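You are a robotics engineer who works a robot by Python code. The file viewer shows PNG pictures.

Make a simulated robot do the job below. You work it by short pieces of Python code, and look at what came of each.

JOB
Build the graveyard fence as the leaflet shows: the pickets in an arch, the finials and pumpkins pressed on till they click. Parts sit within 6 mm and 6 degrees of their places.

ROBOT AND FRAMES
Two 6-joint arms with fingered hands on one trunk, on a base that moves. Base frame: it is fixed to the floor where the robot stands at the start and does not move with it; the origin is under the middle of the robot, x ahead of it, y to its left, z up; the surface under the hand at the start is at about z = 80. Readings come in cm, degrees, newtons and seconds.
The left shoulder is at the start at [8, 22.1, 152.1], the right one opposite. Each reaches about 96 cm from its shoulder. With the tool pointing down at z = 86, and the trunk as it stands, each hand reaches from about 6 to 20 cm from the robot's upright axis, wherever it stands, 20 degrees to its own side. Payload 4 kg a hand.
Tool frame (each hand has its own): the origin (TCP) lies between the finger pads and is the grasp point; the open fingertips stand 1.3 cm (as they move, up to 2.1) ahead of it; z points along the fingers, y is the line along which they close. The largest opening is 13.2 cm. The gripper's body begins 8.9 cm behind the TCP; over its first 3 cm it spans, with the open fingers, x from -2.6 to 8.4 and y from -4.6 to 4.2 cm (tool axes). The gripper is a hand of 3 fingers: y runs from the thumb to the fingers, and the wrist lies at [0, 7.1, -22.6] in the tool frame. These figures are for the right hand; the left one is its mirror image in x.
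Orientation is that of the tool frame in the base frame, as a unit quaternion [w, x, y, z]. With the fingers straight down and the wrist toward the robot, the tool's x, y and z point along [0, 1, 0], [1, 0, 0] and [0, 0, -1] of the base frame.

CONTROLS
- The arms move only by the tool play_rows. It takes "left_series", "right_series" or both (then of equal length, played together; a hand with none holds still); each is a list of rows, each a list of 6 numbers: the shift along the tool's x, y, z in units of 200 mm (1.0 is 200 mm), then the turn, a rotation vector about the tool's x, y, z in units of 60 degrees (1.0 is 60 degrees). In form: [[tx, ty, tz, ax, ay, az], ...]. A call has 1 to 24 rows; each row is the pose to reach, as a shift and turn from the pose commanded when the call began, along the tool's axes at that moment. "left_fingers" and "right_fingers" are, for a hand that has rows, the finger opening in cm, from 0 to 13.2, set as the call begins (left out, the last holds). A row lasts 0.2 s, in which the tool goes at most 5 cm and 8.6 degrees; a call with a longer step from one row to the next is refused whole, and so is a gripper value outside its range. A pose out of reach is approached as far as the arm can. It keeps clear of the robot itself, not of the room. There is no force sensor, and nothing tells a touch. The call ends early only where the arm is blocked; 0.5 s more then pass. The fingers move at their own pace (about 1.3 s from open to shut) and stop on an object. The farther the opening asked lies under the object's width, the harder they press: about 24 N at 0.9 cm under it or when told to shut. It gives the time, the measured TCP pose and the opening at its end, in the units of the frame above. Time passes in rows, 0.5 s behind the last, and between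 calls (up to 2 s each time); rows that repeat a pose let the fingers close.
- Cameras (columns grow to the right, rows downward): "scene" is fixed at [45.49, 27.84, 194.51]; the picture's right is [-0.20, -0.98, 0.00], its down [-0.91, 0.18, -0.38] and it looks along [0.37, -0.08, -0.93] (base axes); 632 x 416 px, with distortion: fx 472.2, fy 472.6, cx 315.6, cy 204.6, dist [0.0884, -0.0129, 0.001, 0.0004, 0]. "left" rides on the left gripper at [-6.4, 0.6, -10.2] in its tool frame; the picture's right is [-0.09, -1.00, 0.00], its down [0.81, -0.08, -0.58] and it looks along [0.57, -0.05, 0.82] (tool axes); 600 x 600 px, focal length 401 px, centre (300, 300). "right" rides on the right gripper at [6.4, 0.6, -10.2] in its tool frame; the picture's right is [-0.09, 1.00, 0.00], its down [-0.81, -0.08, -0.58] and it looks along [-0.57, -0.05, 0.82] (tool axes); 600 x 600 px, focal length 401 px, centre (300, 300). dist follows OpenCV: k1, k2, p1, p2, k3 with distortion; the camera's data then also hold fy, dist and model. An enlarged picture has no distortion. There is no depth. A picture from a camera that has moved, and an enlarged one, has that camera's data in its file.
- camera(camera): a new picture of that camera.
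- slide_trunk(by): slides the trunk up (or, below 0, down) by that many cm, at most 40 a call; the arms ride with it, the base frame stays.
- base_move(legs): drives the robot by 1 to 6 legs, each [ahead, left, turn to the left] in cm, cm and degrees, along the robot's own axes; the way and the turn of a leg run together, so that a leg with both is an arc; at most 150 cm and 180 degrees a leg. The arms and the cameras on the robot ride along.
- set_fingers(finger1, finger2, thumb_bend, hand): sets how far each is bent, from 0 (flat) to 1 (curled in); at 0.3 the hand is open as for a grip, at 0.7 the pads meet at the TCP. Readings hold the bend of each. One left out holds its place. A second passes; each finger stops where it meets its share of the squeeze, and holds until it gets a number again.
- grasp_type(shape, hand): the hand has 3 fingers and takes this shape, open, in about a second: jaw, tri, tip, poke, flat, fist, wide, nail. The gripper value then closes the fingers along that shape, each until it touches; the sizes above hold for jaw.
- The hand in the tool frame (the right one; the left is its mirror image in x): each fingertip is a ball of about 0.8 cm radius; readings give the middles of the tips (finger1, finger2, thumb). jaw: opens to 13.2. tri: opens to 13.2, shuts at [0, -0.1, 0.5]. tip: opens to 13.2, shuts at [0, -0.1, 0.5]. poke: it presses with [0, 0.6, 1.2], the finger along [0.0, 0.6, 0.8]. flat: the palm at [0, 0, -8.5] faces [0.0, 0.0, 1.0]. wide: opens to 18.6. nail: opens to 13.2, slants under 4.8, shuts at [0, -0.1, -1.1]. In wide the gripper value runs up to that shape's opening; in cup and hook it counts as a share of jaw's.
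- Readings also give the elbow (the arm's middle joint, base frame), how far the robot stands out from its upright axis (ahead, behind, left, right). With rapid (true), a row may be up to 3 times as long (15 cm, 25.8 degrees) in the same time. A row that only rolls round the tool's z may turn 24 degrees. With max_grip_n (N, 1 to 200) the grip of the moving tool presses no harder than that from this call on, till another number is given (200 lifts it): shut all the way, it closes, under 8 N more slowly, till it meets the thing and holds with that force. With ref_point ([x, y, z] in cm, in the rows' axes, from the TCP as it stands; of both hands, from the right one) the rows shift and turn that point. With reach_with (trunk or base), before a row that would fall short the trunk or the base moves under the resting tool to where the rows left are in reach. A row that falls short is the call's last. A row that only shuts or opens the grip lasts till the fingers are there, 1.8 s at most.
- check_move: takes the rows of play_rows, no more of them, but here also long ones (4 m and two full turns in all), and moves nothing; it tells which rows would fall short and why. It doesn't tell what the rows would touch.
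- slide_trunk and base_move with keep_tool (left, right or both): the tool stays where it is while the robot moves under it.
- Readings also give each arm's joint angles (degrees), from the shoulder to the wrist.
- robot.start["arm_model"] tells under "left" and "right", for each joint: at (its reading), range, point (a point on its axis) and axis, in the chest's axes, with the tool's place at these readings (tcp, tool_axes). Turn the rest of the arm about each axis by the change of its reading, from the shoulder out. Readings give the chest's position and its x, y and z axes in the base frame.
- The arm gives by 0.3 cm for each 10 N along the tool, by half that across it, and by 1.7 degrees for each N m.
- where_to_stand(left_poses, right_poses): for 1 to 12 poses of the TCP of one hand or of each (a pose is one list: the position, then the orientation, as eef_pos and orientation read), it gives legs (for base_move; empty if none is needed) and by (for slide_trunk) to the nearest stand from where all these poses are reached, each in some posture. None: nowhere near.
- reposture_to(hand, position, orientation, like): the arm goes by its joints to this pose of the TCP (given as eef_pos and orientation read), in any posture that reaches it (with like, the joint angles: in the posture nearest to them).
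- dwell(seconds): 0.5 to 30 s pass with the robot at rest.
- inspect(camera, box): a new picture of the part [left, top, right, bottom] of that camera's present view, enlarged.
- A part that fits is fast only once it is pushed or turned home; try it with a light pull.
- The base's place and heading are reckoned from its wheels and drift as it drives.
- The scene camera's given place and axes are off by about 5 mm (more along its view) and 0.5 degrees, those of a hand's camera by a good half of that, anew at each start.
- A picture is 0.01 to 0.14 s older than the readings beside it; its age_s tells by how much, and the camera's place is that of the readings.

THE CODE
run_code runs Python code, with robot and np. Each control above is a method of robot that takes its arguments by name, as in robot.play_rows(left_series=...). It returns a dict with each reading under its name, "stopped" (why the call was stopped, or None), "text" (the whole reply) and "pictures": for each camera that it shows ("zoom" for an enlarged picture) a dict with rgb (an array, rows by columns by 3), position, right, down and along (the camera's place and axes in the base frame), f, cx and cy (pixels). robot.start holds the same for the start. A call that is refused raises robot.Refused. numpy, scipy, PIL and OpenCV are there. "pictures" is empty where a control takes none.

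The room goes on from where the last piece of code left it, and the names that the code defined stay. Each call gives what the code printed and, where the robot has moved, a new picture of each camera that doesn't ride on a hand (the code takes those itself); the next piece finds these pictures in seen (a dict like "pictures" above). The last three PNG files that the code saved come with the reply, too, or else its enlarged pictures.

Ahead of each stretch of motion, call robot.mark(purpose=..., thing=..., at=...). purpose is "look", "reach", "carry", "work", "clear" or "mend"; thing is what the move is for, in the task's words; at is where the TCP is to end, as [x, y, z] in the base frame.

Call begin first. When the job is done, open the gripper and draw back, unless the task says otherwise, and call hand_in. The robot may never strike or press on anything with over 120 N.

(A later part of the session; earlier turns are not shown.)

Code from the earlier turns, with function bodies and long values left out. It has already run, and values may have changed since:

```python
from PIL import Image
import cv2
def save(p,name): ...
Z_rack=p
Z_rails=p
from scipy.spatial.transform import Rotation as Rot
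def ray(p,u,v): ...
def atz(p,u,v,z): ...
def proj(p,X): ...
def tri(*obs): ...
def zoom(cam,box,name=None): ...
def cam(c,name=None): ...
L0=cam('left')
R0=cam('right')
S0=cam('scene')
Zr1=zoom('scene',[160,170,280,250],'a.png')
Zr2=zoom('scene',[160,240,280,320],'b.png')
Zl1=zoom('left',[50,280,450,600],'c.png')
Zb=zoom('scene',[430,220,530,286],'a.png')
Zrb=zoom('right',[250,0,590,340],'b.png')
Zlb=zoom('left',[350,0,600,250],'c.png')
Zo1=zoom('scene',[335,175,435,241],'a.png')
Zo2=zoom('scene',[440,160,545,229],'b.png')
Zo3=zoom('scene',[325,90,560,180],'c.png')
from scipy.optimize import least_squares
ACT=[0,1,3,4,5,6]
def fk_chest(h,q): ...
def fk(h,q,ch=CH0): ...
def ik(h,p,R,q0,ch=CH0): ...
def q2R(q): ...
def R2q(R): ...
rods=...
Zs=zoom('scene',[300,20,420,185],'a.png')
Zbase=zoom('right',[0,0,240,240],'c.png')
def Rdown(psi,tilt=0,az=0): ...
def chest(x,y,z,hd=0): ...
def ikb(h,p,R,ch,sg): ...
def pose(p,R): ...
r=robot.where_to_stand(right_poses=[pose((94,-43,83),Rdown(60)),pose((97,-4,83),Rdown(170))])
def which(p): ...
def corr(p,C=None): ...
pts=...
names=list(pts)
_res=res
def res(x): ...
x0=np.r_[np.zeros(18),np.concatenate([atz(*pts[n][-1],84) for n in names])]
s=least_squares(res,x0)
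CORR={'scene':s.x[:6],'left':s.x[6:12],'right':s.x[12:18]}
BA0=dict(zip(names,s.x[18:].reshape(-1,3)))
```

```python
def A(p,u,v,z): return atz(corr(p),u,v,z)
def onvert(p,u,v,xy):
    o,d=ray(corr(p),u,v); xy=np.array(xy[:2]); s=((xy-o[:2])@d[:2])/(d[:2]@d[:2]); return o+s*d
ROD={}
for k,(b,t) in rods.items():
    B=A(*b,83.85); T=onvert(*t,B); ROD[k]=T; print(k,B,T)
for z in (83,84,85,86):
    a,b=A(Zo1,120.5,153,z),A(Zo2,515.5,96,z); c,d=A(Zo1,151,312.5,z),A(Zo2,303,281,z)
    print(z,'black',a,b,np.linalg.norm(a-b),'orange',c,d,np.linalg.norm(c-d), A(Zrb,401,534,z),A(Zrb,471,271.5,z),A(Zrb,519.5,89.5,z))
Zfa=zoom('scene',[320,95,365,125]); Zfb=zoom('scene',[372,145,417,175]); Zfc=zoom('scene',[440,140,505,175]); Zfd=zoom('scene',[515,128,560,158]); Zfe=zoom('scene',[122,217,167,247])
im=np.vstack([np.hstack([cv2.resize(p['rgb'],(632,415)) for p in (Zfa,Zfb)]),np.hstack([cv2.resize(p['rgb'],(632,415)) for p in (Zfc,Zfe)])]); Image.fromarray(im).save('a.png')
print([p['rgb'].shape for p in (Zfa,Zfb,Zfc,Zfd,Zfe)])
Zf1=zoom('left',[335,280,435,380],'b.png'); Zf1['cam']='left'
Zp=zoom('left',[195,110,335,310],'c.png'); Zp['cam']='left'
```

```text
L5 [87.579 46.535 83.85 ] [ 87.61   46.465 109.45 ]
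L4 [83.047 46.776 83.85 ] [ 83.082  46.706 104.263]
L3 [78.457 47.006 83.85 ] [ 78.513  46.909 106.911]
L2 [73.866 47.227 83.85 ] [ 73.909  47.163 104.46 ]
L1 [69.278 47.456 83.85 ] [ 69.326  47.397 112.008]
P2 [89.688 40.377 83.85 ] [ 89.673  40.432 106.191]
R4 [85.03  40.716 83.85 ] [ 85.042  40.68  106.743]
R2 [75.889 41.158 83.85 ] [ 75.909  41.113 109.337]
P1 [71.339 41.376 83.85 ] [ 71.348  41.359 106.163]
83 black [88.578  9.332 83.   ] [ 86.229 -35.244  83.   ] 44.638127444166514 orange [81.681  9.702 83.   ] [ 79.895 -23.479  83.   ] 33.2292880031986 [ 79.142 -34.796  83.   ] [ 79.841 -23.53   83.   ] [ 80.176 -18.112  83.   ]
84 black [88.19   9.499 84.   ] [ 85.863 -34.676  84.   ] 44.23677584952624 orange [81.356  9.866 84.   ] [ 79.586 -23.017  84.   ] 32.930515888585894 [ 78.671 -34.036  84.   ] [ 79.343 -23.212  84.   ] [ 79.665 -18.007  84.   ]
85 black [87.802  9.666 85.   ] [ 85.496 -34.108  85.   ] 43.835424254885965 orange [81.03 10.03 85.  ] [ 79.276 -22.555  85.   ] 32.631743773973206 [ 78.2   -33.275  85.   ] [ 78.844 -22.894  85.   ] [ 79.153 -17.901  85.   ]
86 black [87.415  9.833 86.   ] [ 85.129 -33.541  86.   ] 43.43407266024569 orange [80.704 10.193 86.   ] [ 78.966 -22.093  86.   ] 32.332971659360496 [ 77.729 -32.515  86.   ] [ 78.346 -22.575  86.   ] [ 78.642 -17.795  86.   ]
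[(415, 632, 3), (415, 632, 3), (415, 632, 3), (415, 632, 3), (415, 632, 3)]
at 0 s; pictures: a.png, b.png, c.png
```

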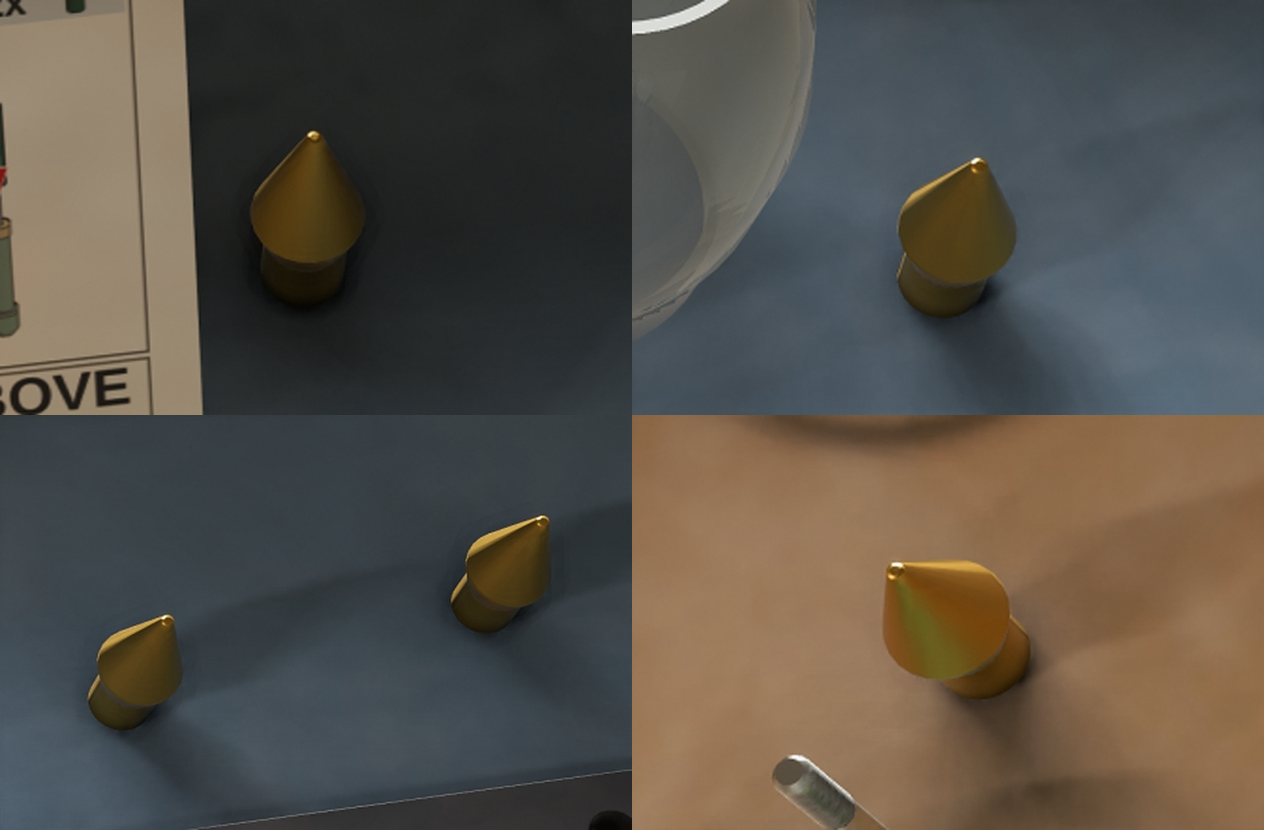

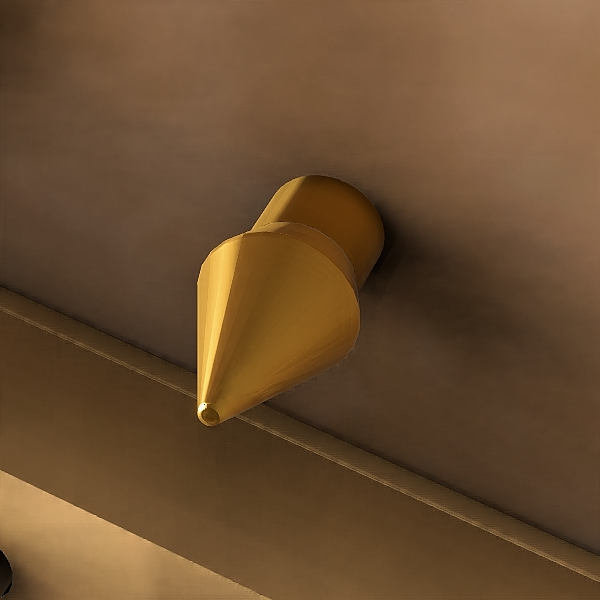

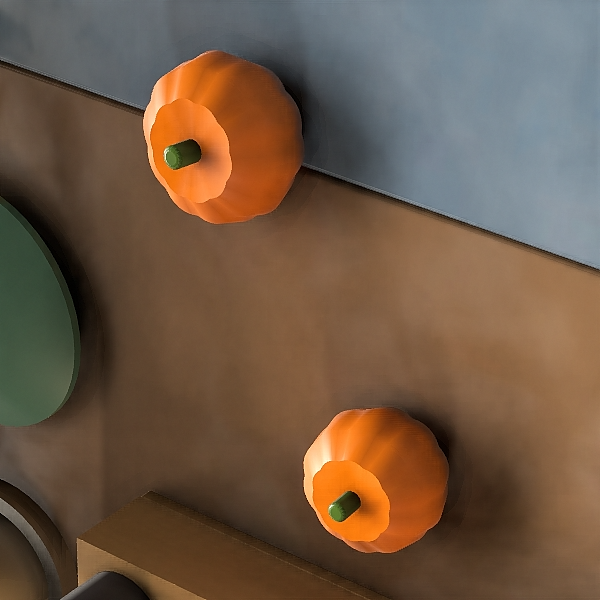

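```python
F1=BA0['F1tip']
for n,(u,v) in dict(tip=(209,413),wide=(279,303),cyltop=(301,268),bot=(327,224)).items():
    X=onvert(Zf1,u,v,F1); d=(X-Zf1['position'])@Zf1['along']; print(n,X,d/Zf1['f']*100)
FIN={'F1':F1}
for n,(p,t,b) in dict(F3=(Zfa,(313,135),(303,270)),F4=(Zfb,(346,166),(310,277)),F5=(Zfc,(167,205),(120,283)),F6=(Zfc,(542,106),(483,186)),F2=(Zfe,(264,156),(353,238))).items():
    FIN[n]=A(p,*t,84.9); print(n,FIN[n],A(p,*b,80))
PK1=BA0['pk1']; PK2=A(Zp,175,157,83.63); print(PK1,PK2,A(Z_rack,451,129,83.63))
for n,(u,v) in dict(stem=(339,511),top=(351,501),mid=(376,480)).items():
    X=onvert(Zp,u,v,PK1); d=(X-Zp['position'])@Zp['along']; print(n,X,d/Zp['f']*100)
GL=A(Zo3,125,211,93.5); print('glass',GL,A(Zo3,113,275,80.3),onvert(Zo3,125,211,A(Zo3,113,275,80.3)))
print('leaf',A(Zs,254,329,80),A(Zs,241,49,107),A(Zs,381,284,80),A(Zs,387,4,107),A(Zs,349,141,80))
for st in [(34,10,128),(36,10,130),(36,14,132),(38,10,134)]:
  for tilt in (0,10,20):
    q,e=ikb('right',(115.6,6,82.5),Rdown(175,tilt,20),chest(*st),1); _,_,pp=fk('right',q,chest(*st))
    print(st,tilt,q.round(0)[ACT],round(e,1),'elbow',pp[3].round(1),'wrist',pp[5].round(1))
save(Zfd,'a.png')
```

```text
tip [72.959 35.884 84.807] 1.2684018161330826
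wide [72.932 35.891 82.124] 1.3510770051429668
cyltop [72.926 35.892 81.198] 1.3796101687508324
bot [72.937 35.889 79.999] 1.4167751876682384
F3 [115.47    6.403  84.9  ] [115.512   6.34   80.   ]
F4 [97.193 -3.931 84.9  ] [97.306 -4.041 80.   ]
F5 [ 93.991 -19.003  84.9  ] [ 94.153 -19.138  80.   ]
F6 [ 94.835 -29.549  84.9  ] [ 95.017 -29.722  80.   ]
F2 [90.693 61.927 84.9  ] [90.802 61.957 80.   ]
[81.99  33.718 83.63 ] [87.433 25.222 83.63 ] [87.356 25.322 83.63 ]
stem [81.985 33.722 83.666] 2.7626652258020643
top [81.983 33.724 83.014] 2.802959112164801
mid [81.981 33.725 81.589] 2.8910626930834273
glass [99.761  3.327 93.5  ] [100.139   2.984  80.3  ] [100.204   3.127  92.68 ]
leaf [104.509  10.472  80.   ] [118.718   9.647 107.   ] [107.165  -4.236  80.   ] [121.118  -4.62  107.   ] [126.075  -5.368  80.   ]
(34, 10, 128) 0 [-10.  69.   2.  16. -29. 172.] 6.6 elbow [ 77.9  -5.9 118.4] wrist [108.7  -0.5 103.9]
(34, 10, 128) 10 [-10.  68.   2.  19. -22. 172.] 5.9 elbow [ 77.7  -5.9 117.5] wrist [108.1  -0.7 102.3]
(34, 10, 128) 20 [ -9.  42.  50.  20. -31. 172.] 6.3 elbow [ 69.4  -7.8 102.5] wrist [103.3  -2.6  99.4]
(36, 10, 130) 0 [-10.  68.   2.  16. -29. 172.] 6.6 elbow [ 79.6  -5.8 119.3] wrist [109.9  -0.4 103.8]
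(36, 10, 130) 10 [-10.  66.   2.  19. -22. 172.] 6.2 elbow [ 79.3  -5.9 118.4] wrist [109.2  -0.6 102.2]
(36, 10, 130) 20 [ -9.  37.  55.  20. -30. 172.] 6.4 elbow [ 69.1  -8.1 102.2] wrist [103.   -2.7  99.2]
(36, 14, 132) 0 [ -7.  66.   2.  15. -28. 172.] 5.7 elbow [ 79.6  -3.4 120.3] wrist [109.6   0.5 104.1]
(36, 14, 132) 10 [ -7.  45.  41.  16. -37. 172.] 6.1 elbow [ 73.2  -4.7 108.4] wrist [106.8  -0.8 102.2]
(36, 14, 132) 20 [ -6.  35.  55.  19. -29. 172.] 5.3 elbow [ 68.5  -5.4 103.5] wrist [102.5  -1.6  99.6]
(38, 10, 134) 0 [-10.  64.   2.  17. -26. 172.] 6.5 elbow [ 80.8  -5.7 121. ] wrist [110.1  -0.4 103.7]
(38, 10, 134) 10 [-10.  63.   2.  20. -18. 172.] 6.1 elbow [ 80.5  -5.7 120.1] wrist [109.2  -0.4 102. ]
(38, 10, 134) 20 [ -9.  33.  54.  21. -26. 172.] 6.1 elbow [ 69.3  -8.2 104.6] wrist [102.8  -2.6  99.1]
at 0 s; pictures: a.png
```

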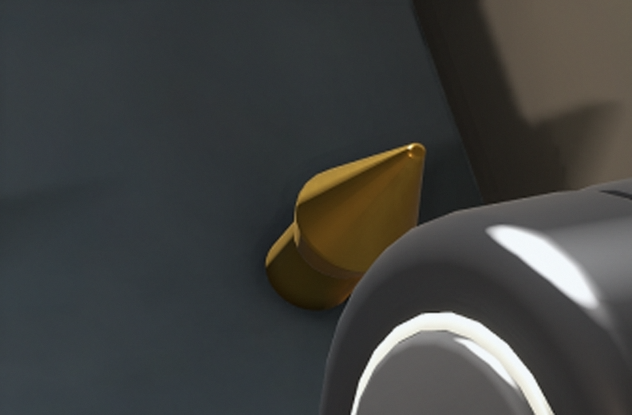

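```python
FIN['F7']=A(Zfd,415,151,84.9); print(FIN['F7'],A(Zfd,308,268,80))
Zh=zoom('scene',[480,130,632,290]); Zh2=zoom('scene',[270,195,400,310])
def overlay(p,X,lab=None,col=(255,0,0),im=None):
    im=p['rgb'].copy() if im is None else im
    pc=corr(p)
    for i,x in enumerate(X):
        u=proj(pc,x)
        if np.all(np.abs(u)<5000):
            cv2.drawMarker(im,(int(round(u[0])),int(round(u[1]))),col,cv2.MARKER_CROSS,7,1)
            if lab: cv2.putText(im,str(lab[i]),(int(u[0])+4,int(u[1])-3),cv2.FONT_HERSHEY_SIMPLEX,0.35,col,1)
    return im
for h,p,n in (('right',Zh,'a.png'),('left',Zh2,'b.png')):
    T=np.array(robot.start[h+'_eef_pos']);R=q2R(robot.start[h+'_orientation']); sx=1 if h=='right' else -1
    L=[(0,0,0),(0,0,-8.9),(0,0,-13.8),(0,2.46,-17.2),(0,7.1,-22.6),(6.4*sx,.6,-10.2),(8.4*sx,.6,-10.2),(0,-7.5,.4),(1.2,7.4,.5)]
    im=overlay(p,[T+R@np.array(l) for l in L],L); Image.fromarray(cv2.resize(im,None,fx=2,fy=2,interpolation=cv2.INTER_CUBIC)).save(n); print(p['f'],(T+R@np.array([0,0,-13.8])-p['position'])@p['along'])
```

```text
[ 94.577 -42.417  84.9  ] [ 94.732 -42.555  80.   ]
1241.7 87.60003198656796
1713.1 85.33149087906372
at 0 s; pictures: a.png, b.png
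```

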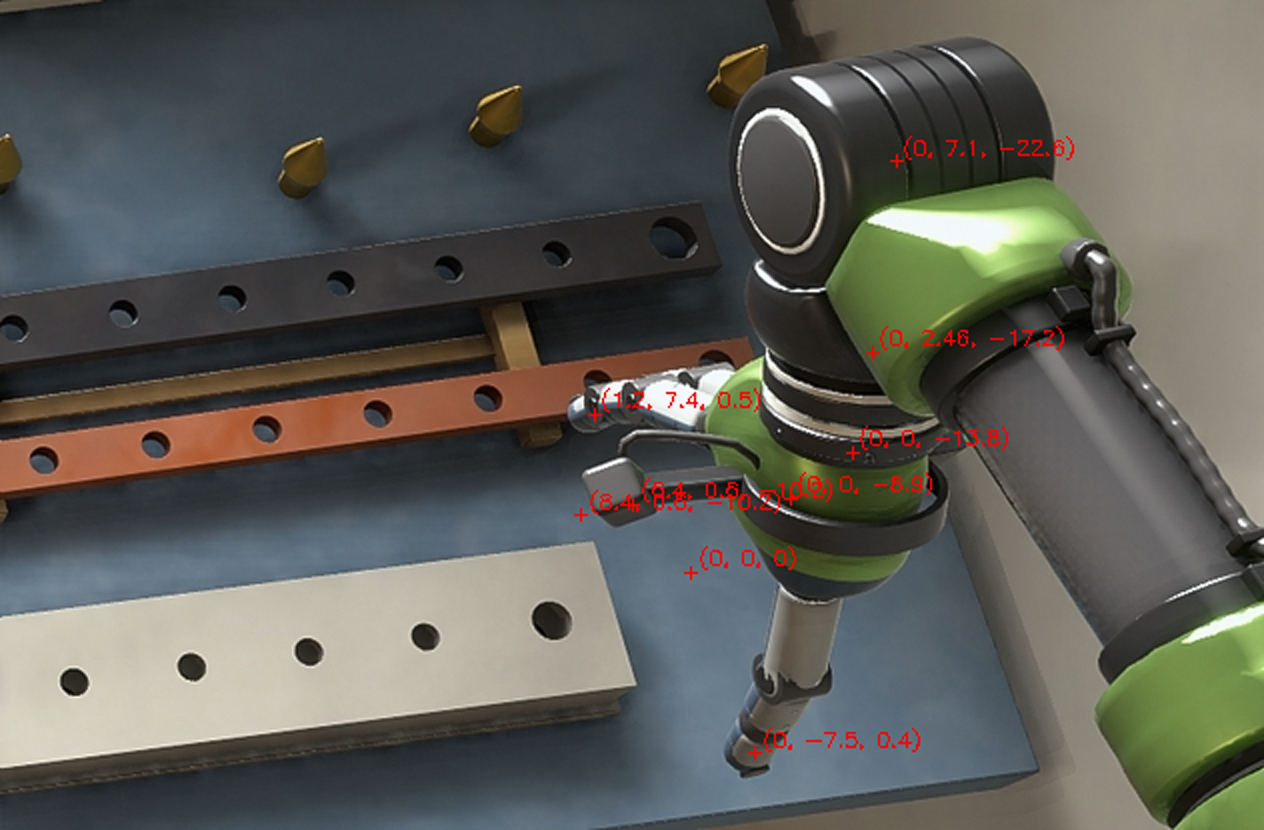

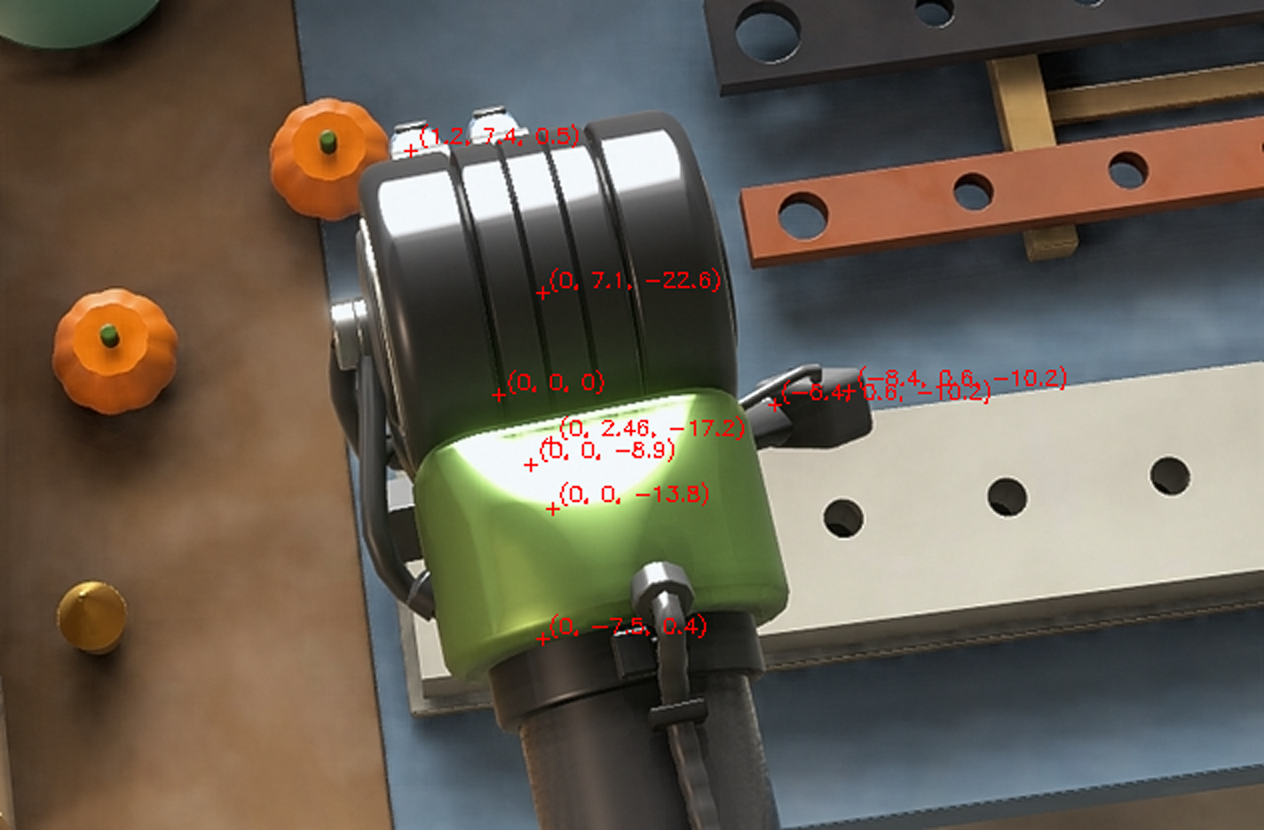

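```python
for x in (110,118,122,126,132,145):
    r=robot.where_to_stand(right_poses=[pose((x,6,83),Rdown(200))]); print(x,r['text'].replace('\n',' '))
for z in (85,90,95,100): print(z,A(Zs,300,62,z),A(Zs,300,45,z))
print(A(Zs,300,142,80),A(S0,472,308,0),A(S0,100,360,0))
```

```text
110 legs: [[45.0, 15.0, 0.0]] by: -20.0
118 legs: [[60.0, 15.0, 0.0]] by: -10.0
122 legs: [[60.0, 15.0, 0.0]] by: -20.0
126 legs: [[60.0, 22.5, 0.0]] by: -20.0
132 legs: [[60.0, 22.5, 0.0]] by: -40.0
145 legs: [[60.0, 22.5, 0.0], [0.0, 0.0, 15.0]] by: -40.0
85 [134.087  -1.098  85.   ] [136.425  -1.643  85.   ]
90 [130.029   0.23   90.   ] [132.26  -0.29  90.  ]
95 [125.972   1.558  95.   ] [128.096   1.063  95.   ]
100 [121.914   2.886 100.   ] [123.931   2.415 100.   ]
[127.052   0.162  80.   ] [ 65.354 -40.227   0.   ] [ 75.302 106.165   0.   ]
at 0 s; pictures: scene
```

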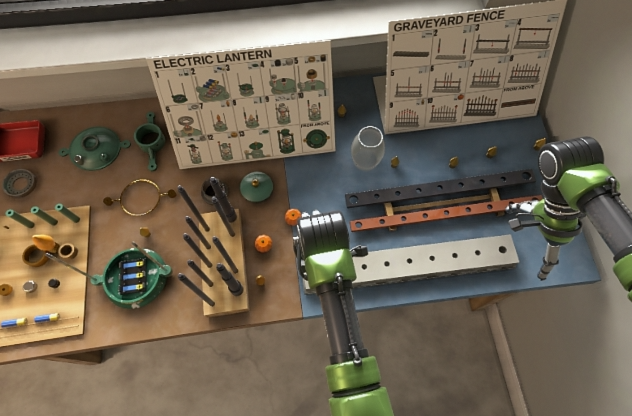

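```python
def hand_spheres(h,opening=3.5):
    g=opening/2+0.8; S=[]
    zt=0.5+0.8*max(0,1-((g-4.1)/3.3)**2)
    for x,sg in ((1.2,1),(-1.2,1),(0,-1)):
        a=np.array([x,sg*g,zt]); b=np.array([x*1.15,sg*(g*0.75+2.0),-3.5]); c=np.array([x*1.15,sg*3.0,-9])
        for t in (0,.33,.66): S.append((*(a+(b-a)*t),0.85+0.2*t))
        for t in (0,.33,.66,1): S.append((*(b+(c-b)*t),1.15+0.3*t))
    S+=[(0,1.6,-10.8,2.8),(0,-1.8,-10.8,2.8),(0,0,-12.3,3.7),(0,1,-15,3.3),(0,2.5,-17.2,3.3),(0,4.5,-19.7,3.5),(0,7.1,-22.6,5.0),(7.0,.6,-11,1.5),(5,.6,-11.5,1.0),(6.5,.6,-13,0.8)]
    S=np.array(S,float)
    if h=='left': S[:,0]*=-1
    return S
def d_rect(X,o,e1,e2):
    l1,l2=np.linalg.norm(e1),np.linalg.norm(e2); a=np.clip((X-o)@e1/l1**2,0,1); b=np.clip((X-o)@e2/l2**2,0,1)
    return np.linalg.norm(X-o-a[:,None]*e1-b[:,None]*e2,axis=1)
def d_seg(X,a,b):
    a=np.array(a,float);b=np.array(b,float);t=np.clip((X-a)@(b-a)/((b-a)@(b-a)),0,1); return np.linalg.norm(X-a-t[:,None]*(b-a),axis=1)
LF1=(np.array([104.5,10.47,80]),np.array([3.3,41.9,0]),np.array([14.2,-1.0,27.]))
LF2=(np.array([107.17,-4.24,80]),np.array([-2.9,-41.9,0]),np.array([13.95,-0.7,27.]))
def clear_slot(p,R,op=3.5):
    S=hand_spheres('right',op); X=p+S[:,:3]@R.T; r=S[:,3]
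    return np.array([(d_rect(X,*LF1)-r).min()-.1,(d_rect(X,*LF2)-r).min()-.1,(d_seg(X,(100.1,3.1,84),(100.1,3.1,90))-r).min()-4.3,(d_seg(X,(120,-30,98),(124.5,30,98))-r).min()-1])
def Rtilt(psi,tx,ty):
    t=np.hypot(tx,ty); return Rdown(psi,t,np.degrees(np.arctan2(ty,tx)))
G3=np.array([115.5,6.37,81.4])
for psi in (176,184,195,205,220):
    out=[]
    for tx in (0,5,10):
        for ty in (0,4,8,12):
            R=Rtilt(psi,tx,ty); p=G3-0.8*R[:,2]; c=clear_slot(p,R); out.append((round(c.min(),2),tx,ty,c.round(1)))
    out.sort(key=lambda a:-a[0]); print(psi); [print('   ',o) for o in out[:5]]
```

```text
176
    (np.float64(1.16), 0, 4, array([1.2, 1.7, 6.1, 3.3]))
    (np.float64(1.08), 5, 4, array([1.1, 1.6, 5.8, 4.2]))
    (np.float64(0.97), 0, 8, array([2.3, 1. , 6.1, 3.2]))
    (np.float64(0.91), 10, 8, array([1.7, 0.9, 4.5, 5.1]))
    (np.float64(0.81), 5, 8, array([1.9, 0.8, 5.7, 4.3]))
184
    (np.float64(1.32), 0, 8, array([2.3, 1.3, 6.2, 3.2]))
    (np.float64(1.3), 0, 4, array([1.3, 1.9, 6.2, 3.3]))
    (np.float64(1.08), 5, 4, array([1.1, 1.6, 5.9, 4.2]))
    (np.float64(0.99), 0, 12, array([3.2, 1. , 6.2, 3.3]))
    (np.float64(0.9), 5, 8, array([1.9, 0.9, 5.8, 4.2]))
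195
    (np.float64(2.23), 0, 8, array([2.3, 2.2, 6.2, 3.2]))
    (np.float64(1.92), 0, 12, array([3.2, 1.9, 6.1, 3.3]))
    (np.float64(1.58), 5, 8, array([1.9, 1.6, 5.8, 4.3]))
    (np.float64(1.49), 0, 4, array([1.5, 2.6, 6.3, 3.3]))
    (np.float64(1.23), 5, 12, array([2.8, 1.2, 5.7, 4.3]))
205
    (np.float64(2.86), 0, 12, array([3.2, 2.9, 6. , 3.3]))
    (np.float64(2.34), 0, 8, array([2.3, 3.2, 6. , 3.2]))
    (np.float64(2.01), 5, 12, array([2.8, 2. , 5.6, 4.3]))
    (np.float64(1.94), 5, 8, array([1.9, 2.5, 5.7, 4.3]))
    (np.float64(1.68), 10, 8, array([1.7, 1.9, 4.7, 5.2]))
220
    (np.float64(2.98), 0, 12, array([3.2, 3. , 6.1, 3.3]))
    (np.float64(2.81), 5, 12, array([2.8, 3.4, 5.7, 3.9]))
    (np.float64(2.58), 10, 12, array([2.6, 2.6, 4.8, 4.6]))
    (np.float64(2.34), 0, 8, array([2.3, 4. , 6.1, 2.9]))
    (np.float64(1.94), 5, 8, array([1.9, 3.9, 5.7, 3.6]))
at 0 s; pictures: none, as the robot has not moved
```

```python
def show(h,p,R,st,sg=-1):
    ch=chest(*st); q,e=ikb(h,p,R,ch,sg); _,_,pp=fk(h,q,ch)
    print(h,st,np.round(p,1),q.round(0)[ACT],'err',round(e,1),'elbow',pp[3].round(0),'wrist',pp[5].round(0)); return q
for st in [(36,4,122),(38,4,126),(38,2,126),(40,2,130),(37,8,128)]:
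  for psi in (186,192):
    R=Rtilt(psi,0,6); show('right',G3-0.8*R[:,2],R,st)
    show('right',G3-0.8*R[:,2]+[-6,0,14],R,st)
print()
stA=(25,3,148)
for n,p,psi in [('P1',(71.3,41.4,103.5),-145),('P2',(89.7,40.4,103.5),-145),('postL',(71.5,22.3,103.5),-160),('postR',(68.4,-22.1,103.5),175),('blk',(87.4,-13,83.2),177),('blkhi',(87.4,-13,109),177),('hi',(70,0,109),176),('lo',(70,0,89.6),176)]:
    show('left',p,Rdown(psi),stA)
stA=(25,3,157)
for n,p,psi in [('L1',(69.3,47.4,109.5),-140),('L1',(69.3,47.4,116),-140),('c_hi',(70,0,131),178),('7hi',(71.1,16.4,124),-165),('6hi',(70.7,11,126),-170),('5hi',(70.4,5.5,128.5),-175),('1hi',(68.9,-16.2,124),176)]:
    show('left',p,Rdown(psi),stA)
for p,psi,t in [((53,-30,96),130,0),((55,-30,100),130,0),((52,-30,92),140,10)]:
    show('right',p,Rtilt(psi,t,0),(25,3,152))
```

```text
right (36, 4, 122) [115.5   6.3  82.2] [ -18.   57.   39.   -4.  -55. -164.] err 0.0 elbow [ 76.  -8. 105.] wrist [108.   3. 105.]
right (36, 4, 122) [109.5   6.3  96.2] [ -20.   52.   73.   -5.  -84. -165.] err 0.0 elbow [ 74.  -7. 102.] wrist [102.   3. 119.]
right (36, 4, 122) [115.5   6.3  82.2] [ -18.   56.   40.    1.  -55. -172.] err 0.1 elbow [ 76.  -8. 104.] wrist [109.   3. 104.]
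right (36, 4, 122) [109.5   6.3  96.2] [ -19.   52.   73.   -0.  -83. -171.] err 0.0 elbow [ 74.  -8. 102.] wrist [103.   2. 118.]
right (38, 4, 126) [115.5   6.3  82.2] [ -19.   51.   44.   -5.  -54. -164.] err 0.0 elbow [ 76.  -8. 105.] wrist [108.   3. 105.]
right (38, 4, 126) [109.5   6.3  96.2] [ -21.   46.   77.   -5.  -83. -164.] err 0.0 elbow [ 74.  -8. 103.] wrist [102.   3. 119.]
right (38, 4, 126) [115.5   6.3  82.2] [ -18.   51.   44.    0.  -53. -172.] err 0.0 elbow [ 76.  -8. 105.] wrist [109.   2. 104.]
right (38, 4, 126) [109.5   6.3  96.2] [ -20.   46.   78.   -1.  -82. -170.] err 0.0 elbow [ 74.  -8. 103.] wrist [103.   2. 118.]
right (38, 2, 126) [115.5   6.3  82.2] [ -20.   53.   40.   -6.  -52. -161.] err 0.0 elbow [ 76.  -9. 107.] wrist [108.   3. 105.]
right (38, 2, 126) [109.5   6.3  96.2] [ -22.   47.   75.   -6.  -82. -163.] err 0.0 elbow [ 74.  -9. 103.] wrist [102.   3. 119.]
right (38, 2, 126) [115.5   6.3  82.2] [ -20.   53.   41.   -1.  -52. -170.] err 0.0 elbow [ 76.  -9. 106.] wrist [109.   2. 104.]
right (38, 2, 126) [109.5   6.3  96.2] [ -22.   47.   76.   -2.  -81. -169.] err 0.0 elbow [ 74.  -9. 103.] wrist [103.   2. 118.]
right (40, 2, 130) [115.5   6.3  82.2] [ -21.   48.   42.   -7.  -50. -160.] err 0.0 elbow [ 77.  -9. 108.] wrist [108.   3. 105.]
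right (40, 2, 130) [109.5   6.3  96.2] [ -23.   42.   79.   -7.  -80. -162.] err 0.0 elbow [ 74.  -9. 105.] wrist [102.   3. 119.]
right (40, 2, 130) [115.5   6.3  82.2] [ -20.   48.   43.   -2.  -49. -169.] err 0.0 elbow [ 76.  -9. 108.] wrist [109.   2. 104.]
right (40, 2, 130) [109.5   6.3  96.2] [ -22.   41.   79.   -3.  -79. -168.] err 0.0 elbow [ 74. -10. 104.] wrist [103.   2. 118.]
right (37, 8, 128) [115.5   6.3  82.2] [ -15.   51.   41.   -2.  -51. -168.] err 0.0 elbow [ 75.  -6. 107.] wrist [108.   3. 105.]
right (37, 8, 128) [109.5   6.3  96.2] [ -17.   44.   77.   -3.  -81. -168.] err 0.0 elbow [ 73.  -6. 104.] wrist [102.   3. 119.]
right (37, 8, 128) [115.5   6.3  82.2] [ -15.   50.   42.   -0.  -51. -172.] err 1.0 elbow [ 75.  -6. 107.] wrist [108.   3. 104.]
right (37, 8, 128) [109.5   6.3  96.2] [ -16.   44.   78.    1.  -80. -172.] err 0.5 elbow [ 73.  -6. 104.] wrist [102.   3. 118.]

left (25, 3, 148) [ 71.3  41.4 103.5] [  21.    0.  123.   -9.  -84. -168.] err 0.0 elbow [ 37.  26. 111.] wrist [ 66.  37. 126.]
left (25, 3, 148) [ 89.7  40.4 103.5] [  12.   25.   89.  -15.  -77. -159.] err 0.0 elbow [ 52.  29. 116.] wrist [ 84.  36. 126.]
left (25, 3, 148) [ 71.5  22.3 103.5] [  -9.   -3.  127.  -18.  -87. -156.] err 0.0 elbow [ 35.  25. 110.] wrist [ 65.  20. 126.]
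left (25, 3, 148) [ 68.4 -22.1 103.5] [ -59.   29.   83.  -31.  -86. -131.] err 0.0 elbow [ 44.   7. 117.] wrist [ 61. -21. 126.]
left (25, 3, 148) [ 87.4 -13.   83.2] [ -38.   49.   12.  -44.  -32. -113.] err 1.3 elbow [ 57.   6. 126.] wrist [ 79. -11. 106.]
left (25, 3, 148) [ 87.4 -13.  109. ] [ -39.   41.   71.  -22.  -79. -147.] err 0.0 elbow [ 54.   8. 122.] wrist [ 80. -13. 132.]
left (25, 3, 148) [ 70   0 109] [ -39.   10.  121.  -22.  -96. -154.] err 0.0 elbow [ 41.  18. 112.] wrist [ 63.   0. 132.]
left (25, 3, 148) [70.   0.  89.6] [ -39.    1.   98.  -24.  -67. -141.] err 0.0 elbow [ 36.  22. 111.] wrist [ 63.   0. 112.]
left (25, 3, 157) [ 69.3  47.4 109.5] [  30.   -0.  118.   -7.  -78. -171.] err 0.0 elbow [ 36.  27. 119.] wrist [ 64.  43. 132.]
left (25, 3, 157) [ 69.3  47.4 116. ] [  30.    4.  125.   -7.  -90. -172.] err 0.1 elbow [ 39.  28. 120.] wrist [ 64.  43. 139.]
left (25, 3, 157) [ 70   0 131] [ -40.   25.  127.  -26. -115. -162.] err 0.5 elbow [ 48.  13. 125.] wrist [ 63.   0. 153.]
left (25, 3, 157) [ 71.1  16.4 124. ] [ -19.   10.  135.  -22. -109. -160.] err 0.0 elbow [ 43.  22. 121.] wrist [ 64.  15. 147.]
left (25, 3, 157) [ 70.7  11.  126. ] [ -27.   14.  134.  -24. -112. -160.] err 0.0 elbow [ 45.  19. 122.] wrist [ 64.  10. 149.]
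left (25, 3, 157) [ 70.4   5.5 128.5] [ -34.   20.  131.  -26. -115. -160.] err 0.0 elbow [ 47.  16. 123.] wrist [ 63.   5. 151.]
left (25, 3, 157) [ 68.9 -16.2 124. ] [ -55.   30.  102.  -31. -102. -144.] err 0.0 elbow [ 46.   7. 126.] wrist [ 62. -16. 147.]
right (25, 3, 152) [ 53 -30  96] [  20.  -34.  130.  -22.  -62. -145.] err 0.0 elbow [ 16. -13. 119.] wrist [ 48. -25. 119.]
right (25, 3, 152) [ 55 -30 100] [  18.  -31.  135.  -22.  -70. -146.] err 0.0 elbow [ 18. -14. 118.] wrist [ 50. -25. 123.]
right (25, 3, 152) [ 52 -30  92] [  33.  -41.  124.   -1.  -35. -171.] err 0.0 elbow [ 15.  -7. 121.] wrist [ 43. -25. 113.]
at 0 s; pictures: none, as the robot has not moved
```

```python
ST=dict(robot.start)
CMD={h:(np.array(ST[h+'_eef_pos']),q2R(ST[h+'_orientation'])) for h in ('left','right')}
def meas(h,s=None):
    s=s or ST; return np.array(s[h+'_eef_pos'],float),q2R(s[h+'_orientation'])
def chnow():
    M=np.array(ST['chest axes']).T; U,_,Vt=np.linalg.svd(M); return np.array(ST['chest position']),U@Vt
def upd(r,reset=()):
    for k,v in r.items():
        if k not in('pictures',): ST[k]=v
    for h in reset: CMD[h]=meas(h)
    return r
def rv(R): return Rot.from_matrix(R).as_rotvec()
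def lerp(a,b,t): return a[0]+(b[0]-a[0])*t, a[1]@Rot.from_rotvec(rv(a[1].T@b[1])*t).as_matrix()
def dense(start,wps,n=40):
    # wps: (pos,R[,blend radius cm])
    Pp=[start]+[(np.array(w[0],float),w[1]) for w in wps]; rad=[0]+[(w[2] if len(w)>2 else 0) for w in wps]
    out=[start]; cur=start
    for i in range(1,len(Pp)):
        a,b=Pp[i-1],Pp[i]
        if i<len(Pp)-1 and rad[i]>0:
            c=Pp[i+1]; la=max(np.linalg.norm(b[0]-a[0]),1e-6); lc=max(np.linalg.norm(c[0]-b[0]),1e-6)
            e=lerp(b,a,min(rad[i]/la,.5)); f=lerp(b,c,min(rad[i]/lc,.5))
            out+=[lerp(cur,e,t) for t in np.linspace(0,1,n)[1:]]
            out+=[lerp(lerp(e,b,t),lerp(b,f,t),t) for t in np.linspace(0,1,n//2)[1:]]; cur=f
        else:
            out+=[lerp(cur,b,t) for t in np.linspace(0,1,n)[1:]]; cur=b
    return out
def resample(D,v=4.0,w=7.5,n=None,v0=None,v1=None,acc=0.35):
    dp=np.array([np.linalg.norm(D[i+1][0]-D[i][0]) for i in range(len(D)-1)]); da=np.array([np.degrees(np.linalg.norm(rv(D[i][1].T@D[i+1][1]))) for i in range(len(D)-1)])
    vv=np.full(len(dp),float(v)); s=np.r_[0,np.cumsum(dp)]; mid=(s[1:]+s[:-1])/2
    if v0: vv=np.minimum(vv,v0[0]+np.maximum(0,mid-v0[1])*0.6)     # (speed, over first cm)
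    if v1: vv=np.minimum(vv,v1[0]+np.maximum(0,s[-1]-mid-v1[1])*0.6)
    c=np.r_[0,np.cumsum(np.maximum(dp/vv,da/w)+1e-9)]; T=c[-1]
    tau=np.linspace(0,T,400); sp=np.minimum(1,np.sqrt(2*acc*np.minimum(tau,T-tau))+0.12)
    tt=np.r_[0,np.cumsum(np.diff(tau)/((sp[1:]+sp[:-1])/2))]
    N=n or max(1,int(np.ceil(tt[-1]))); out=[]
    for k in range(1,N+1):
        ck=np.interp(tt[-1]*k/N,tt,tau); i=min(np.searchsorted(c,ck,side='right')-1,len(D)-2)
        out.append(lerp(D[i],D[i+1],float(np.clip((ck-c[i])/(c[i+1]-c[i]),0,1))))
    return out
def plan(h,wps,**k): return resample(dense(CMD[h],wps),**k)
def jdense(h,qs,goal):
    ch=chnow(); qs=[np.array(ST[h+'_joint angles'],float)]+list(qs); out=[]
    from scipy.interpolate import CubicSpline
    cs=CubicSpline(np.linspace(0,1,len(qs)),np.array(qs),bc_type='natural')
    F=[fk(h,cs(t),ch)[:2] for t in np.linspace(0,1,120)]
    e0=(CMD[h][0]-F[0][0],rv(F[0][1].T@CMD[h][1])); e1=(goal[0]-F[-1][0],rv(F[-1][1].T@goal[1]))
    for t,(p,R) in zip(np.linspace(0,1,120),F):
        out.append((p+e0[0]*(1-t)+e1[0]*t,R@Rot.from_rotvec(e0[1]*(1-t)+e1[1]*t).as_matrix()))
    return out
def rows(h,poses,base=None):
    p0,R0=base or CMD[h]
    return [[float(x) for x in np.r_[R0.T@(p-p0)/20,np.degrees(rv(R0.T@R))/60]] for p,R in poses]
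def sim(h,poses,verbose=False):
    q=np.array(ST[h+'_joint angles'],float); ch=chnow(); Q=[];E=[];PP=[]
    for p,R in poses:
        q,e=ik(h,p,R,q,ch); Q.append(q[ACT]);E.append(e); PP.append(fk(h,q,ch)[2])
        if verbose: print(p.round(1),q[ACT].round(0),round(e,2),'el',PP[-1][3].round(0),'wr',PP[-1][5].round(0))
    Q=np.array(Q); print(h,len(poses),'rows; maxerr',round(max(E),2),'min',Q.min(0).round(0),'max',Q.max(0).round(0),'maxstep',np.abs(np.diff(Q,axis=0)).max().round(0) if len(Q)>1 else 0)
    return max(E),np.array(PP)
def run(left=None,right=None,lf=None,rf=None,quiet=False,**kw):
    ser={h:list(p) for h,p in (('left',left),('right',right)) if p is not None}
    N=max(len(p) for p in ser.values())
    for h in ser: ser[h]+=[ser[h][-1]]*(N-len(ser[h]))
    nc=int(np.ceil(N/24)); L=int(np.ceil(N/nc))
    for k in range(0,N,L):
        a={h+'_series':rows(h,ser[h][k:k+L]) for h in ser}
        if k==0:
            if lf is not None:a['left_fingers']=lf
            if rf is not None:a['right_fingers']=rf
        r=upd(robot.play_rows(**a,**kw))
        for h in ser: CMD[h]=ser[h][k:k+L][-1]
        if r['stopped']:
            print('STOPPED',r['text']); 
            for h in ser: CMD[h]=meas(h)
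            break
    if not quiet:
        for h in ser: rep(h)
    return r
def rep(h):
    p,R=meas(h); print(h,'t',ST['t'],'pos',p,'err',(p-CMD[h][0]).round(2),np.degrees(rv(R@CMD[h][1].T)).round(2),'open',ST[h+'_opening'],'q',np.array(ST[h+'_joint angles'])[ACT].round(0),'chest z',ST['chest position'][2])
def cam(c,name=None):
    p=robot.camera(camera=c)['pictures'][c]; p['cam']=c
    if c!='scene': p['tcp']=meas(c)
    if name: save(p,name)
    return p
def zoom(c,box,name=None):
    p=robot.inspect(camera=c,box=[int(round(b)) for b in box])['pictures']['zoom']; p['cam']=c
    if c!='scene': p['tcp']=meas(c)
    if name: save(p,name)
    return p
gl=(np.array([43,18,120.]),Rtilt(-165,4,0)); gr=(np.array([60,-1,112.]),Rtilt(186,0,4))
ql=show('left',*gl,(0,0,152)); qr=show('right',*gr,(0,0,152))
Dl=jdense('left',[ql],gl); Dr=jdense('right',[qr],gr)
print(len(resample(Dl,4.5,8.4)),len(resample(Dr,4.5,8.4)))
pl=resample(Dl,4.5,8.4); pr=resample(Dr,4.5,8.4)
sim('left',pl,True); sim('right',pr,True);
```

```text
left (0, 0, 152) [ 43.  18. 120.] [ -13.    4.  145.  -19. -107. -164.] err 0.0 elbow [ 14.  21. 115.] wrist [ 35.  16. 142.]
right (0, 0, 152) [ 60.  -1. 112.] [ -23.   23.  100.   -8.  -83. -164.] err 0.0 elbow [ 25. -15. 119.] wrist [ 53.  -3. 134.]
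22 25
[73.  21.6 99.5] [  -0.   37.   57.   -0. -104.   -3.] 0.0 el [ 34.  22. 124.] wr [ 68.  22. 123.]
[ 73.1  20.3 100.4] [  -1.   36.   60.   -1. -104.  -10.] 0.0 el [ 33.  22. 124.] wr [ 67.  21. 123.]
[ 72.9  18.8 101.6] [  -1.   34.   65.   -2. -104.  -17.] 0.0 el [ 32.  22. 123.] wr [ 66.  21. 124.]
[ 72.4  17.4 102.7] [  -2.   32.   69.   -3. -104.  -25.] 0.0 el [ 31.  21. 122.] wr [ 66.  20. 125.]
[ 71.7  16.  103.9] [  -2.   31.   73.   -4. -105.  -33.] 0.0 el [ 30.  21. 122.] wr [ 64.  20. 126.]
[ 70.8  14.8 105.1] [  -3.   29.   77.   -5. -105.  -40.] 0.0 el [ 30.  21. 121.] wr [ 63.  19. 127.]
[ 69.6  13.7 106.2] [  -4.   27.   82.   -6. -105.  -48.] 0.0 el [ 29.  21. 120.] wr [ 62.  19. 128.]
[ 68.3  12.7 107.3] [  -4.   26.   86.   -6. -105.  -56.] 0.0 el [ 28.  21. 120.] wr [ 61.  18. 129.]
[ 66.7  11.9 108.3] [  -5.   24.   90.   -7. -105.  -64.] 0.0 el [ 27.  21. 119.] wr [ 59.  18. 130.]
[ 65.   11.3 109.3] [  -5.   23.   95.   -8. -105.  -72.] 0.0 el [ 26.  20. 119.] wr [ 58.  17. 131.]
[ 63.2  10.8 110.3] [  -6.   21.   99.   -9. -105.  -80.] 0.0 el [ 25.  20. 118.] wr [ 56.  17. 132.]
[ 61.3  10.6 111.2] [  -7.   19.  103.  -10. -106.  -88.] 0.0 el [ 24.  20. 118.] wr [ 55.  17. 133.]
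[ 59.3  10.6 112.1] [  -7.   18.  108.  -11. -106.  -96.] 0.0 el [ 23.  20. 117.] wr [ 53.  16. 134.]
[ 57.2  10.8 112.9] [  -8.   16.  112.  -12. -106. -104.] 0.0 el [ 22.  20. 117.] wr [ 51.  16. 135.]
[ 55.2  11.2 113.8] [  -9.   14.  116.  -13. -106. -112.] 0.0 el [ 21.  20. 117.] wr [ 49.  16. 136.]
[ 53.2  11.9 114.6] [  -9.   13.  121.  -14. -106. -120.] 0.0 el [ 20.  20. 116.] wr [ 47.  16. 137.]
[ 51.1  12.7 115.5] [ -10.   11.  125.  -15. -106. -128.] 0.0 el [ 19.  20. 116.] wr [ 45.  16. 138.]
[ 49.2  13.7 116.4] [ -10.    9.  130.  -16. -106. -137.] 0.0 el [ 18.  20. 116.] wr [ 42.  16. 139.]
[ 47.2  14.8 117.4] [ -11.    8.  134.  -17. -107. -145.] 0.0 el [ 17.  20. 115.] wr [ 40.  16. 140.]
[ 45.4  16.1 118.5] [ -12.    6.  139.  -18. -107. -153.] 0.0 el [ 16.  21. 115.] wr [ 38.  16. 141.]
[ 43.8  17.4 119.5] [ -12.    4.  143.  -18. -107. -161.] 0.0 el [ 15.  21. 115.] wr [ 36.  16. 142.]
[ 43.  18. 120.] [ -13.    4.  145.  -19. -107. -164.] 0.0 el [ 14.  21. 115.] wr [ 35.  16. 142.]
left 22 rows; maxerr 0.0 min [ -13.    4.   57.  -19. -107. -164.] max [  -0.   37.  145.   -0. -104.   -3.] maxstep 8.0
[ 66.9 -21.   98.5] [  -1.   59.   12.   -0. -110.   -3.] 0.1 el [ 42. -22. 136.] wr [ 73. -21. 121.]
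[ 67.9 -19.3  98.6] [  -1.   57.   17.   -0. -110.   -9.] 0.0 el [ 42. -21. 135.] wr [ 73. -20. 122.]
[ 68.8 -17.3  98.8] [  -2.   54.   24.   -1. -110.  -16.] 0.0 el [ 41. -21. 133.] wr [ 73. -19. 122.]
[ 69.5 -15.4  99.2] [  -3.   52.   29.   -1. -109.  -23.] 0.0 el [ 40. -20. 132.] wr [ 73. -18. 122.]
[ 70.  -13.4  99.7] [  -4.   50.   33.   -1. -108.  -30.] 0.0 el [ 39. -20. 131.] wr [ 73. -17. 123.]
[ 70.3 -11.6 100.2] [  -5.   48.   37.   -2. -107.  -37.] 0.0 el [ 38. -19. 130.] wr [ 72. -16. 123.]
[ 70.3  -9.8 100.9] [  -6.   47.   41.   -2. -106.  -44.] 0.0 el [ 38. -19. 129.] wr [ 72. -15. 124.]
[ 70.2  -8.2 101.5] [  -7.   45.   44.   -2. -105.  -50.] 0.0 el [ 37. -18. 128.] wr [ 71. -14. 124.]
[ 69.9  -6.6 102.2] [  -8.   44.   48.   -3. -104.  -57.] 0.0 el [ 37. -18. 128.] wr [ 70. -13. 125.]
[ 69.4  -5.2 102.9] [  -9.   42.   51.   -3. -102.  -64.] 0.0 el [ 36. -18. 127.] wr [ 70. -12. 125.]
[ 68.8  -4.  103.5] [ -10.   41.   55.   -3. -101.  -71.] 0.0 el [ 35. -17. 126.] wr [ 69. -11. 126.]
[ 68.   -2.9 104.2] [ -11.   40.   58.   -4. -100.  -78.] 0.0 el [ 34. -17. 126.] wr [ 68. -10. 127.]
[ 67.2  -2.  104.8] [-12.  38.  62.  -4. -99. -85.] 0.0 el [ 34. -17. 125.] wr [ 67. -10. 127.]
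[ 66.4  -1.2 105.4] [-13.  37.  65.  -4. -97. -92.] 0.0 el [ 33. -16. 124.] wr [ 66.  -9. 128.]
[ 65.5  -0.6 105.9] [-14.  35.  69.  -5. -96. -99.] 0.0 el [ 32. -16. 124.] wr [ 65.  -8. 128.]
[ 64.6  -0.2 106.5] [ -15.   34.   72.   -5.  -95. -106.] 0.0 el [ 31. -16. 123.] wr [ 64.  -7. 129.]
[ 63.8   0.1 107. ] [ -16.   33.   76.   -5.  -93. -113.] 0.0 el [ 31. -16. 122.] wr [ 63.  -7. 130.]
[ 63.    0.3 107.5] [ -17.   31.   79.   -6.  -92. -120.] 0.0 el [ 30. -16. 122.] wr [ 62.  -6. 130.]
[ 62.3   0.3 108.1] [ -17.   30.   82.   -6.  -91. -127.] 0.0 el [ 29. -15. 121.] wr [ 61.  -5. 131.]
[ 61.6   0.2 108.6] [ -18.   29.   86.   -6.  -89. -134.] 0.0 el [ 28. -15. 121.] wr [ 59.  -5. 132.]
[ 61.1   0.  109.3] [ -19.   27.   89.   -7.  -88. -141.] 0.0 el [ 27. -15. 120.] wr [ 58.  -4. 132.]
[ 60.7  -0.2 110. ] [ -20.   26.   93.   -7.  -86. -148.] 0.0 el [ 27. -15. 120.] wr [ 56.  -4. 133.]
[ 60.3  -0.5 110.8] [ -21.   25.   96.   -7.  -85. -155.] 0.0 el [ 26. -15. 119.] wr [ 55.  -4. 134.]
[ 60.1  -0.8 111.6] [ -22.   23.   99.   -8.  -84. -161.] 0.0 el [ 25. -15. 119.] wr [ 54.  -3. 134.]
[ 60.  -1. 112.] [ -23.   23.  101.   -8.  -83. -164.] 0.0 el [ 25. -15. 119.] wr [ 53.  -3. 134.]
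right 25 rows; maxerr 0.1 min [ -23.   23.   12.   -8. -110. -164.] max [ -1.  59. 101.  -0. -83.  -3.] maxstep 7.0
at 0 s; pictures: none, as the robot has not moved
```

```python
def yawpath(h,psi0,psi1,goal,pmid=None,n=120):
    p0,R0=CMD[h]; p1,R1=goal
    e0=rv(R0@Rdown(psi0).T); e1=rv(R1@Rdown(psi1).T); out=[]
    pm=(p0+p1)/2 if pmid is None else np.array(pmid,float)
    for t in np.linspace(0,1,n):
        out.append(((1-t)**2*p0+2*t*(1-t)*pm+t*t*p1,Rot.from_rotvec(e0*(1-t)+e1*t).as_matrix()@Rdown(psi0+(psi1-psi0)*t)))
    return out
gl=(np.array([46,21,119.]),Rtilt(-168,2,0)); gr=(np.array([60,-2,112.]),Rtilt(185,0,4))
Dl=yawpath('left',0,-168,gl,(62,21,106)); Dr=yawpath('right',0,185,gr,(65,-18,101))
pl=resample(Dl,4.5,8.3,n=26); pr=resample(Dr,4.5,8.3,n=26)
e1,_=sim('left',pl); e2,_=sim('right',pr)
print(min(np.linalg.norm(a[0]-b[0]) for a,b in zip(pl,pr)))
print(robot.check_move(left_series=rows('left',pl[1::2]),right_series=rows('right',pr[1::2]))['text'])
for P_ in (pl,pr): print(max(np.degrees(np.linalg.norm(rv(a[1].T@b[1]))) for a,b in zip(P_,P_[1:])))
```

```text
left 26 rows; maxerr 0.0 min [ -10.    6.   56.  -44. -114. -170.] max [ -0.  37. 139.  -2. -98.  -2.] maxstep 8.0
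right 26 rows; maxerr 13.78 min [ -22.   59.    2.  -39. -111. -160.] max [ -1.  73.  12.  -2. -66.  -3.] maxstep 9.0
27.820855486487112
right hand would fall short: row 2, 3, 4, 5, 6, 7, 8, 13 (row 2: joint 5 at its end (1 is at the shoulder); short by 1.1 cm and 16.0 degrees; another posture of the arm reaches the last pose; with reach_with the robot looks for a place from which the rows are in reach)
left fingertips at the last pose, as now bent (base frame): [[38.3, 20.5, 118.3], [38.8, 18.2, 118.3], [53.1, 22.4, 118.9]]
right fingertips at the last pose, as now bent (base frame): [[52.3, -3.8, 111.6], [52.1, -1.4, 111.8], [67.1, -1.3, 111.9]]
6.991785047352779
7.567836795121028
at 0 s; pictures: scene
```

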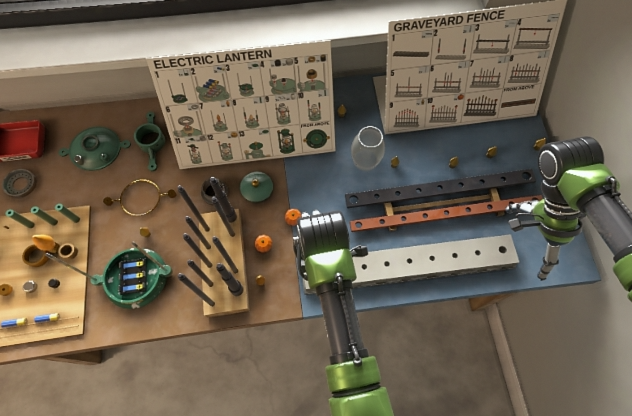

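```python
def hclear(a,b,oa=13.2,ob=13.2):
    Sa,Sb=hand_spheres('left',oa),hand_spheres('right',ob)
    Xa=a[0]+Sa[:,:3]@a[1].T; Xb=b[0]+Sb[:,:3]@b[1].T
    return (np.linalg.norm(Xa[:,None]-Xb[None],axis=2)-Sa[:,3,None]-Sb[None,:,3]).min()
qr=show('right',*gr,(0,0,152))
qm=(np.array(ST['right_joint angles'])+qr)/2; qm[0]+=4
Dr=jdense('right',[qm,qr],gr); pr=resample(Dr,4.5,8.3,n=26)
e2,_=sim('right',pr); c=min(hclear(a,b) for a,b in zip(pl,pr)); print('clear',c)
t=robot.check_move(left_series=rows('left',pl[1::2]),right_series=rows('right',pr[1::2]))['text']; print(t)
if c>4 and 'short' not in t:
    robot.mark(purpose='reach',thing='far finial between the leaflets',at=[115.5,6.3,82.3])
    run(left=pl,right=pr,lf=4.0,rf=4.0)
    print(ST['text'])
    L1=cam('left','l.png'); R1=cam('right','r.png')
```

```text
right (0, 0, 152) [ 60.  -2. 112.] [ -22.   22.  101.   -8.  -84. -164.] err 0.0 elbow [ 25. -16. 119.] wrist [ 53.  -4. 134.]
right 26 rows; maxerr 0.1 min [ -22.   22.   12.   -8. -110. -164.] max [ -0.  59. 101.  -0. -84.  -3.] maxstep 7.0
clear 12.278704270653847
right hand would fall short: row 13 (row 13: joint 5 at its end (1 is at the shoulder); short by 1.2 cm and 280.0 degrees; another posture of the arm reaches the last pose; with reach_with the robot looks for a place from which the rows are in reach)
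left fingertips at the last pose, as now bent (base frame): [[38.3, 20.5, 118.3], [38.8, 18.2, 118.3], [53.1, 22.4, 118.9]]
right fingertips at the last pose, as now bent (base frame): [[52.3, -3.8, 111.6], [52.1, -1.4, 111.8], [67.1, -1.3, 111.9]]
at 0 s; pictures: scene
```

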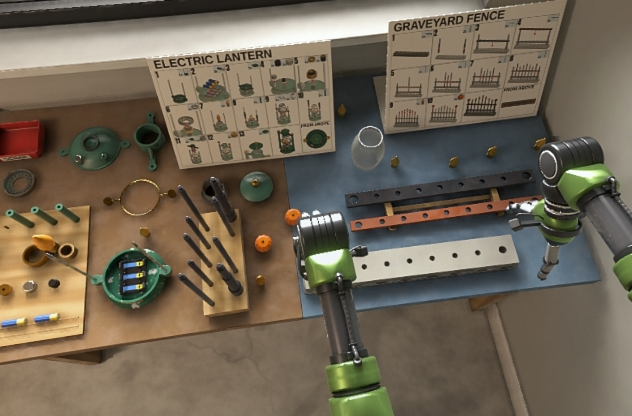

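```python
robot.mark(purpose='reach',thing='far finial between the leaflets',at=[115.5,6.3,82.3])
run(left=pl,right=pr,lf=4.0,rf=4.0)
print(ST['text'])
L1=cam('left','l.png'); R1=cam('right','r.png')
```

```text
left t 7.5 pos [ 45.64  20.93 119.18] err [-0.36 -0.07  0.18] [-0.03 -0.04  0.02] open 4.03 q [  -5.    6.  140.  -12. -105. -170.] chest z 151.98
right t 7.5 pos [ 59.49  -1.88 112.34] err [-0.51  0.12  0.34] [ 0.29  0.11 -0.13] open 3.92 q [ -22.   22.  103.   -8.  -85. -163.] chest z 151.98
t: 7.5
left_eef_pos: [45.64, 20.93, 119.18]
left_orientation: [-0.011, 0.777, -0.629, 0.014]
left_opening: 4.03
left_shape: jaw
left_bend: [0.58, 0.58, 0.57]
left_fingertips: [[-1.18, 2.74, 0.55], [1.25, 2.68, 0.53], [-0.04, -2.89, 0.44]]
left_joint angles: [-5.2, 6.1, 0.0, 140.2, -11.5, -105.2, -169.9]
left_elbow: [15.84, 21.47, 114.95]
right_eef_pos: [59.49, -1.88, 112.34]
right_orientation: [-0.027, 0.736, -0.676, -0.026]
right_opening: 3.92
right_shape: jaw
right_bend: [0.58, 0.58, 0.58]
right_fingertips: [[1.17, 2.79, 0.54], [-1.18, 2.81, 0.45], [-0.03, -2.89, 0.39]]
right_joint angles: [-22.0, 21.7, 0.0, 102.9, -8.1, -84.7, -163.4]
right_elbow: [24.08, -15.71, 118.62]
left joints allow a turn about the tool's z of: [0.0, -30.0]
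right joints allow a turn about the tool's z of: [70.0, 0.0]
trunk travel left (down, up): [-77.3, 6.7]
robot x, y, heading: [0.03, 0.12, -0.3]
stands out: [66.5, 29.0, 29.9, 31.3]
chest position: [0.32, 0.04, 151.98]
chest axes: [[1.0, 0.0, -0.0023], [0.0, 1.0, -0.0004], [0.0023, 0.0004, 1.0]]
at 8 s; pictures: scene, l.png, r.png
```

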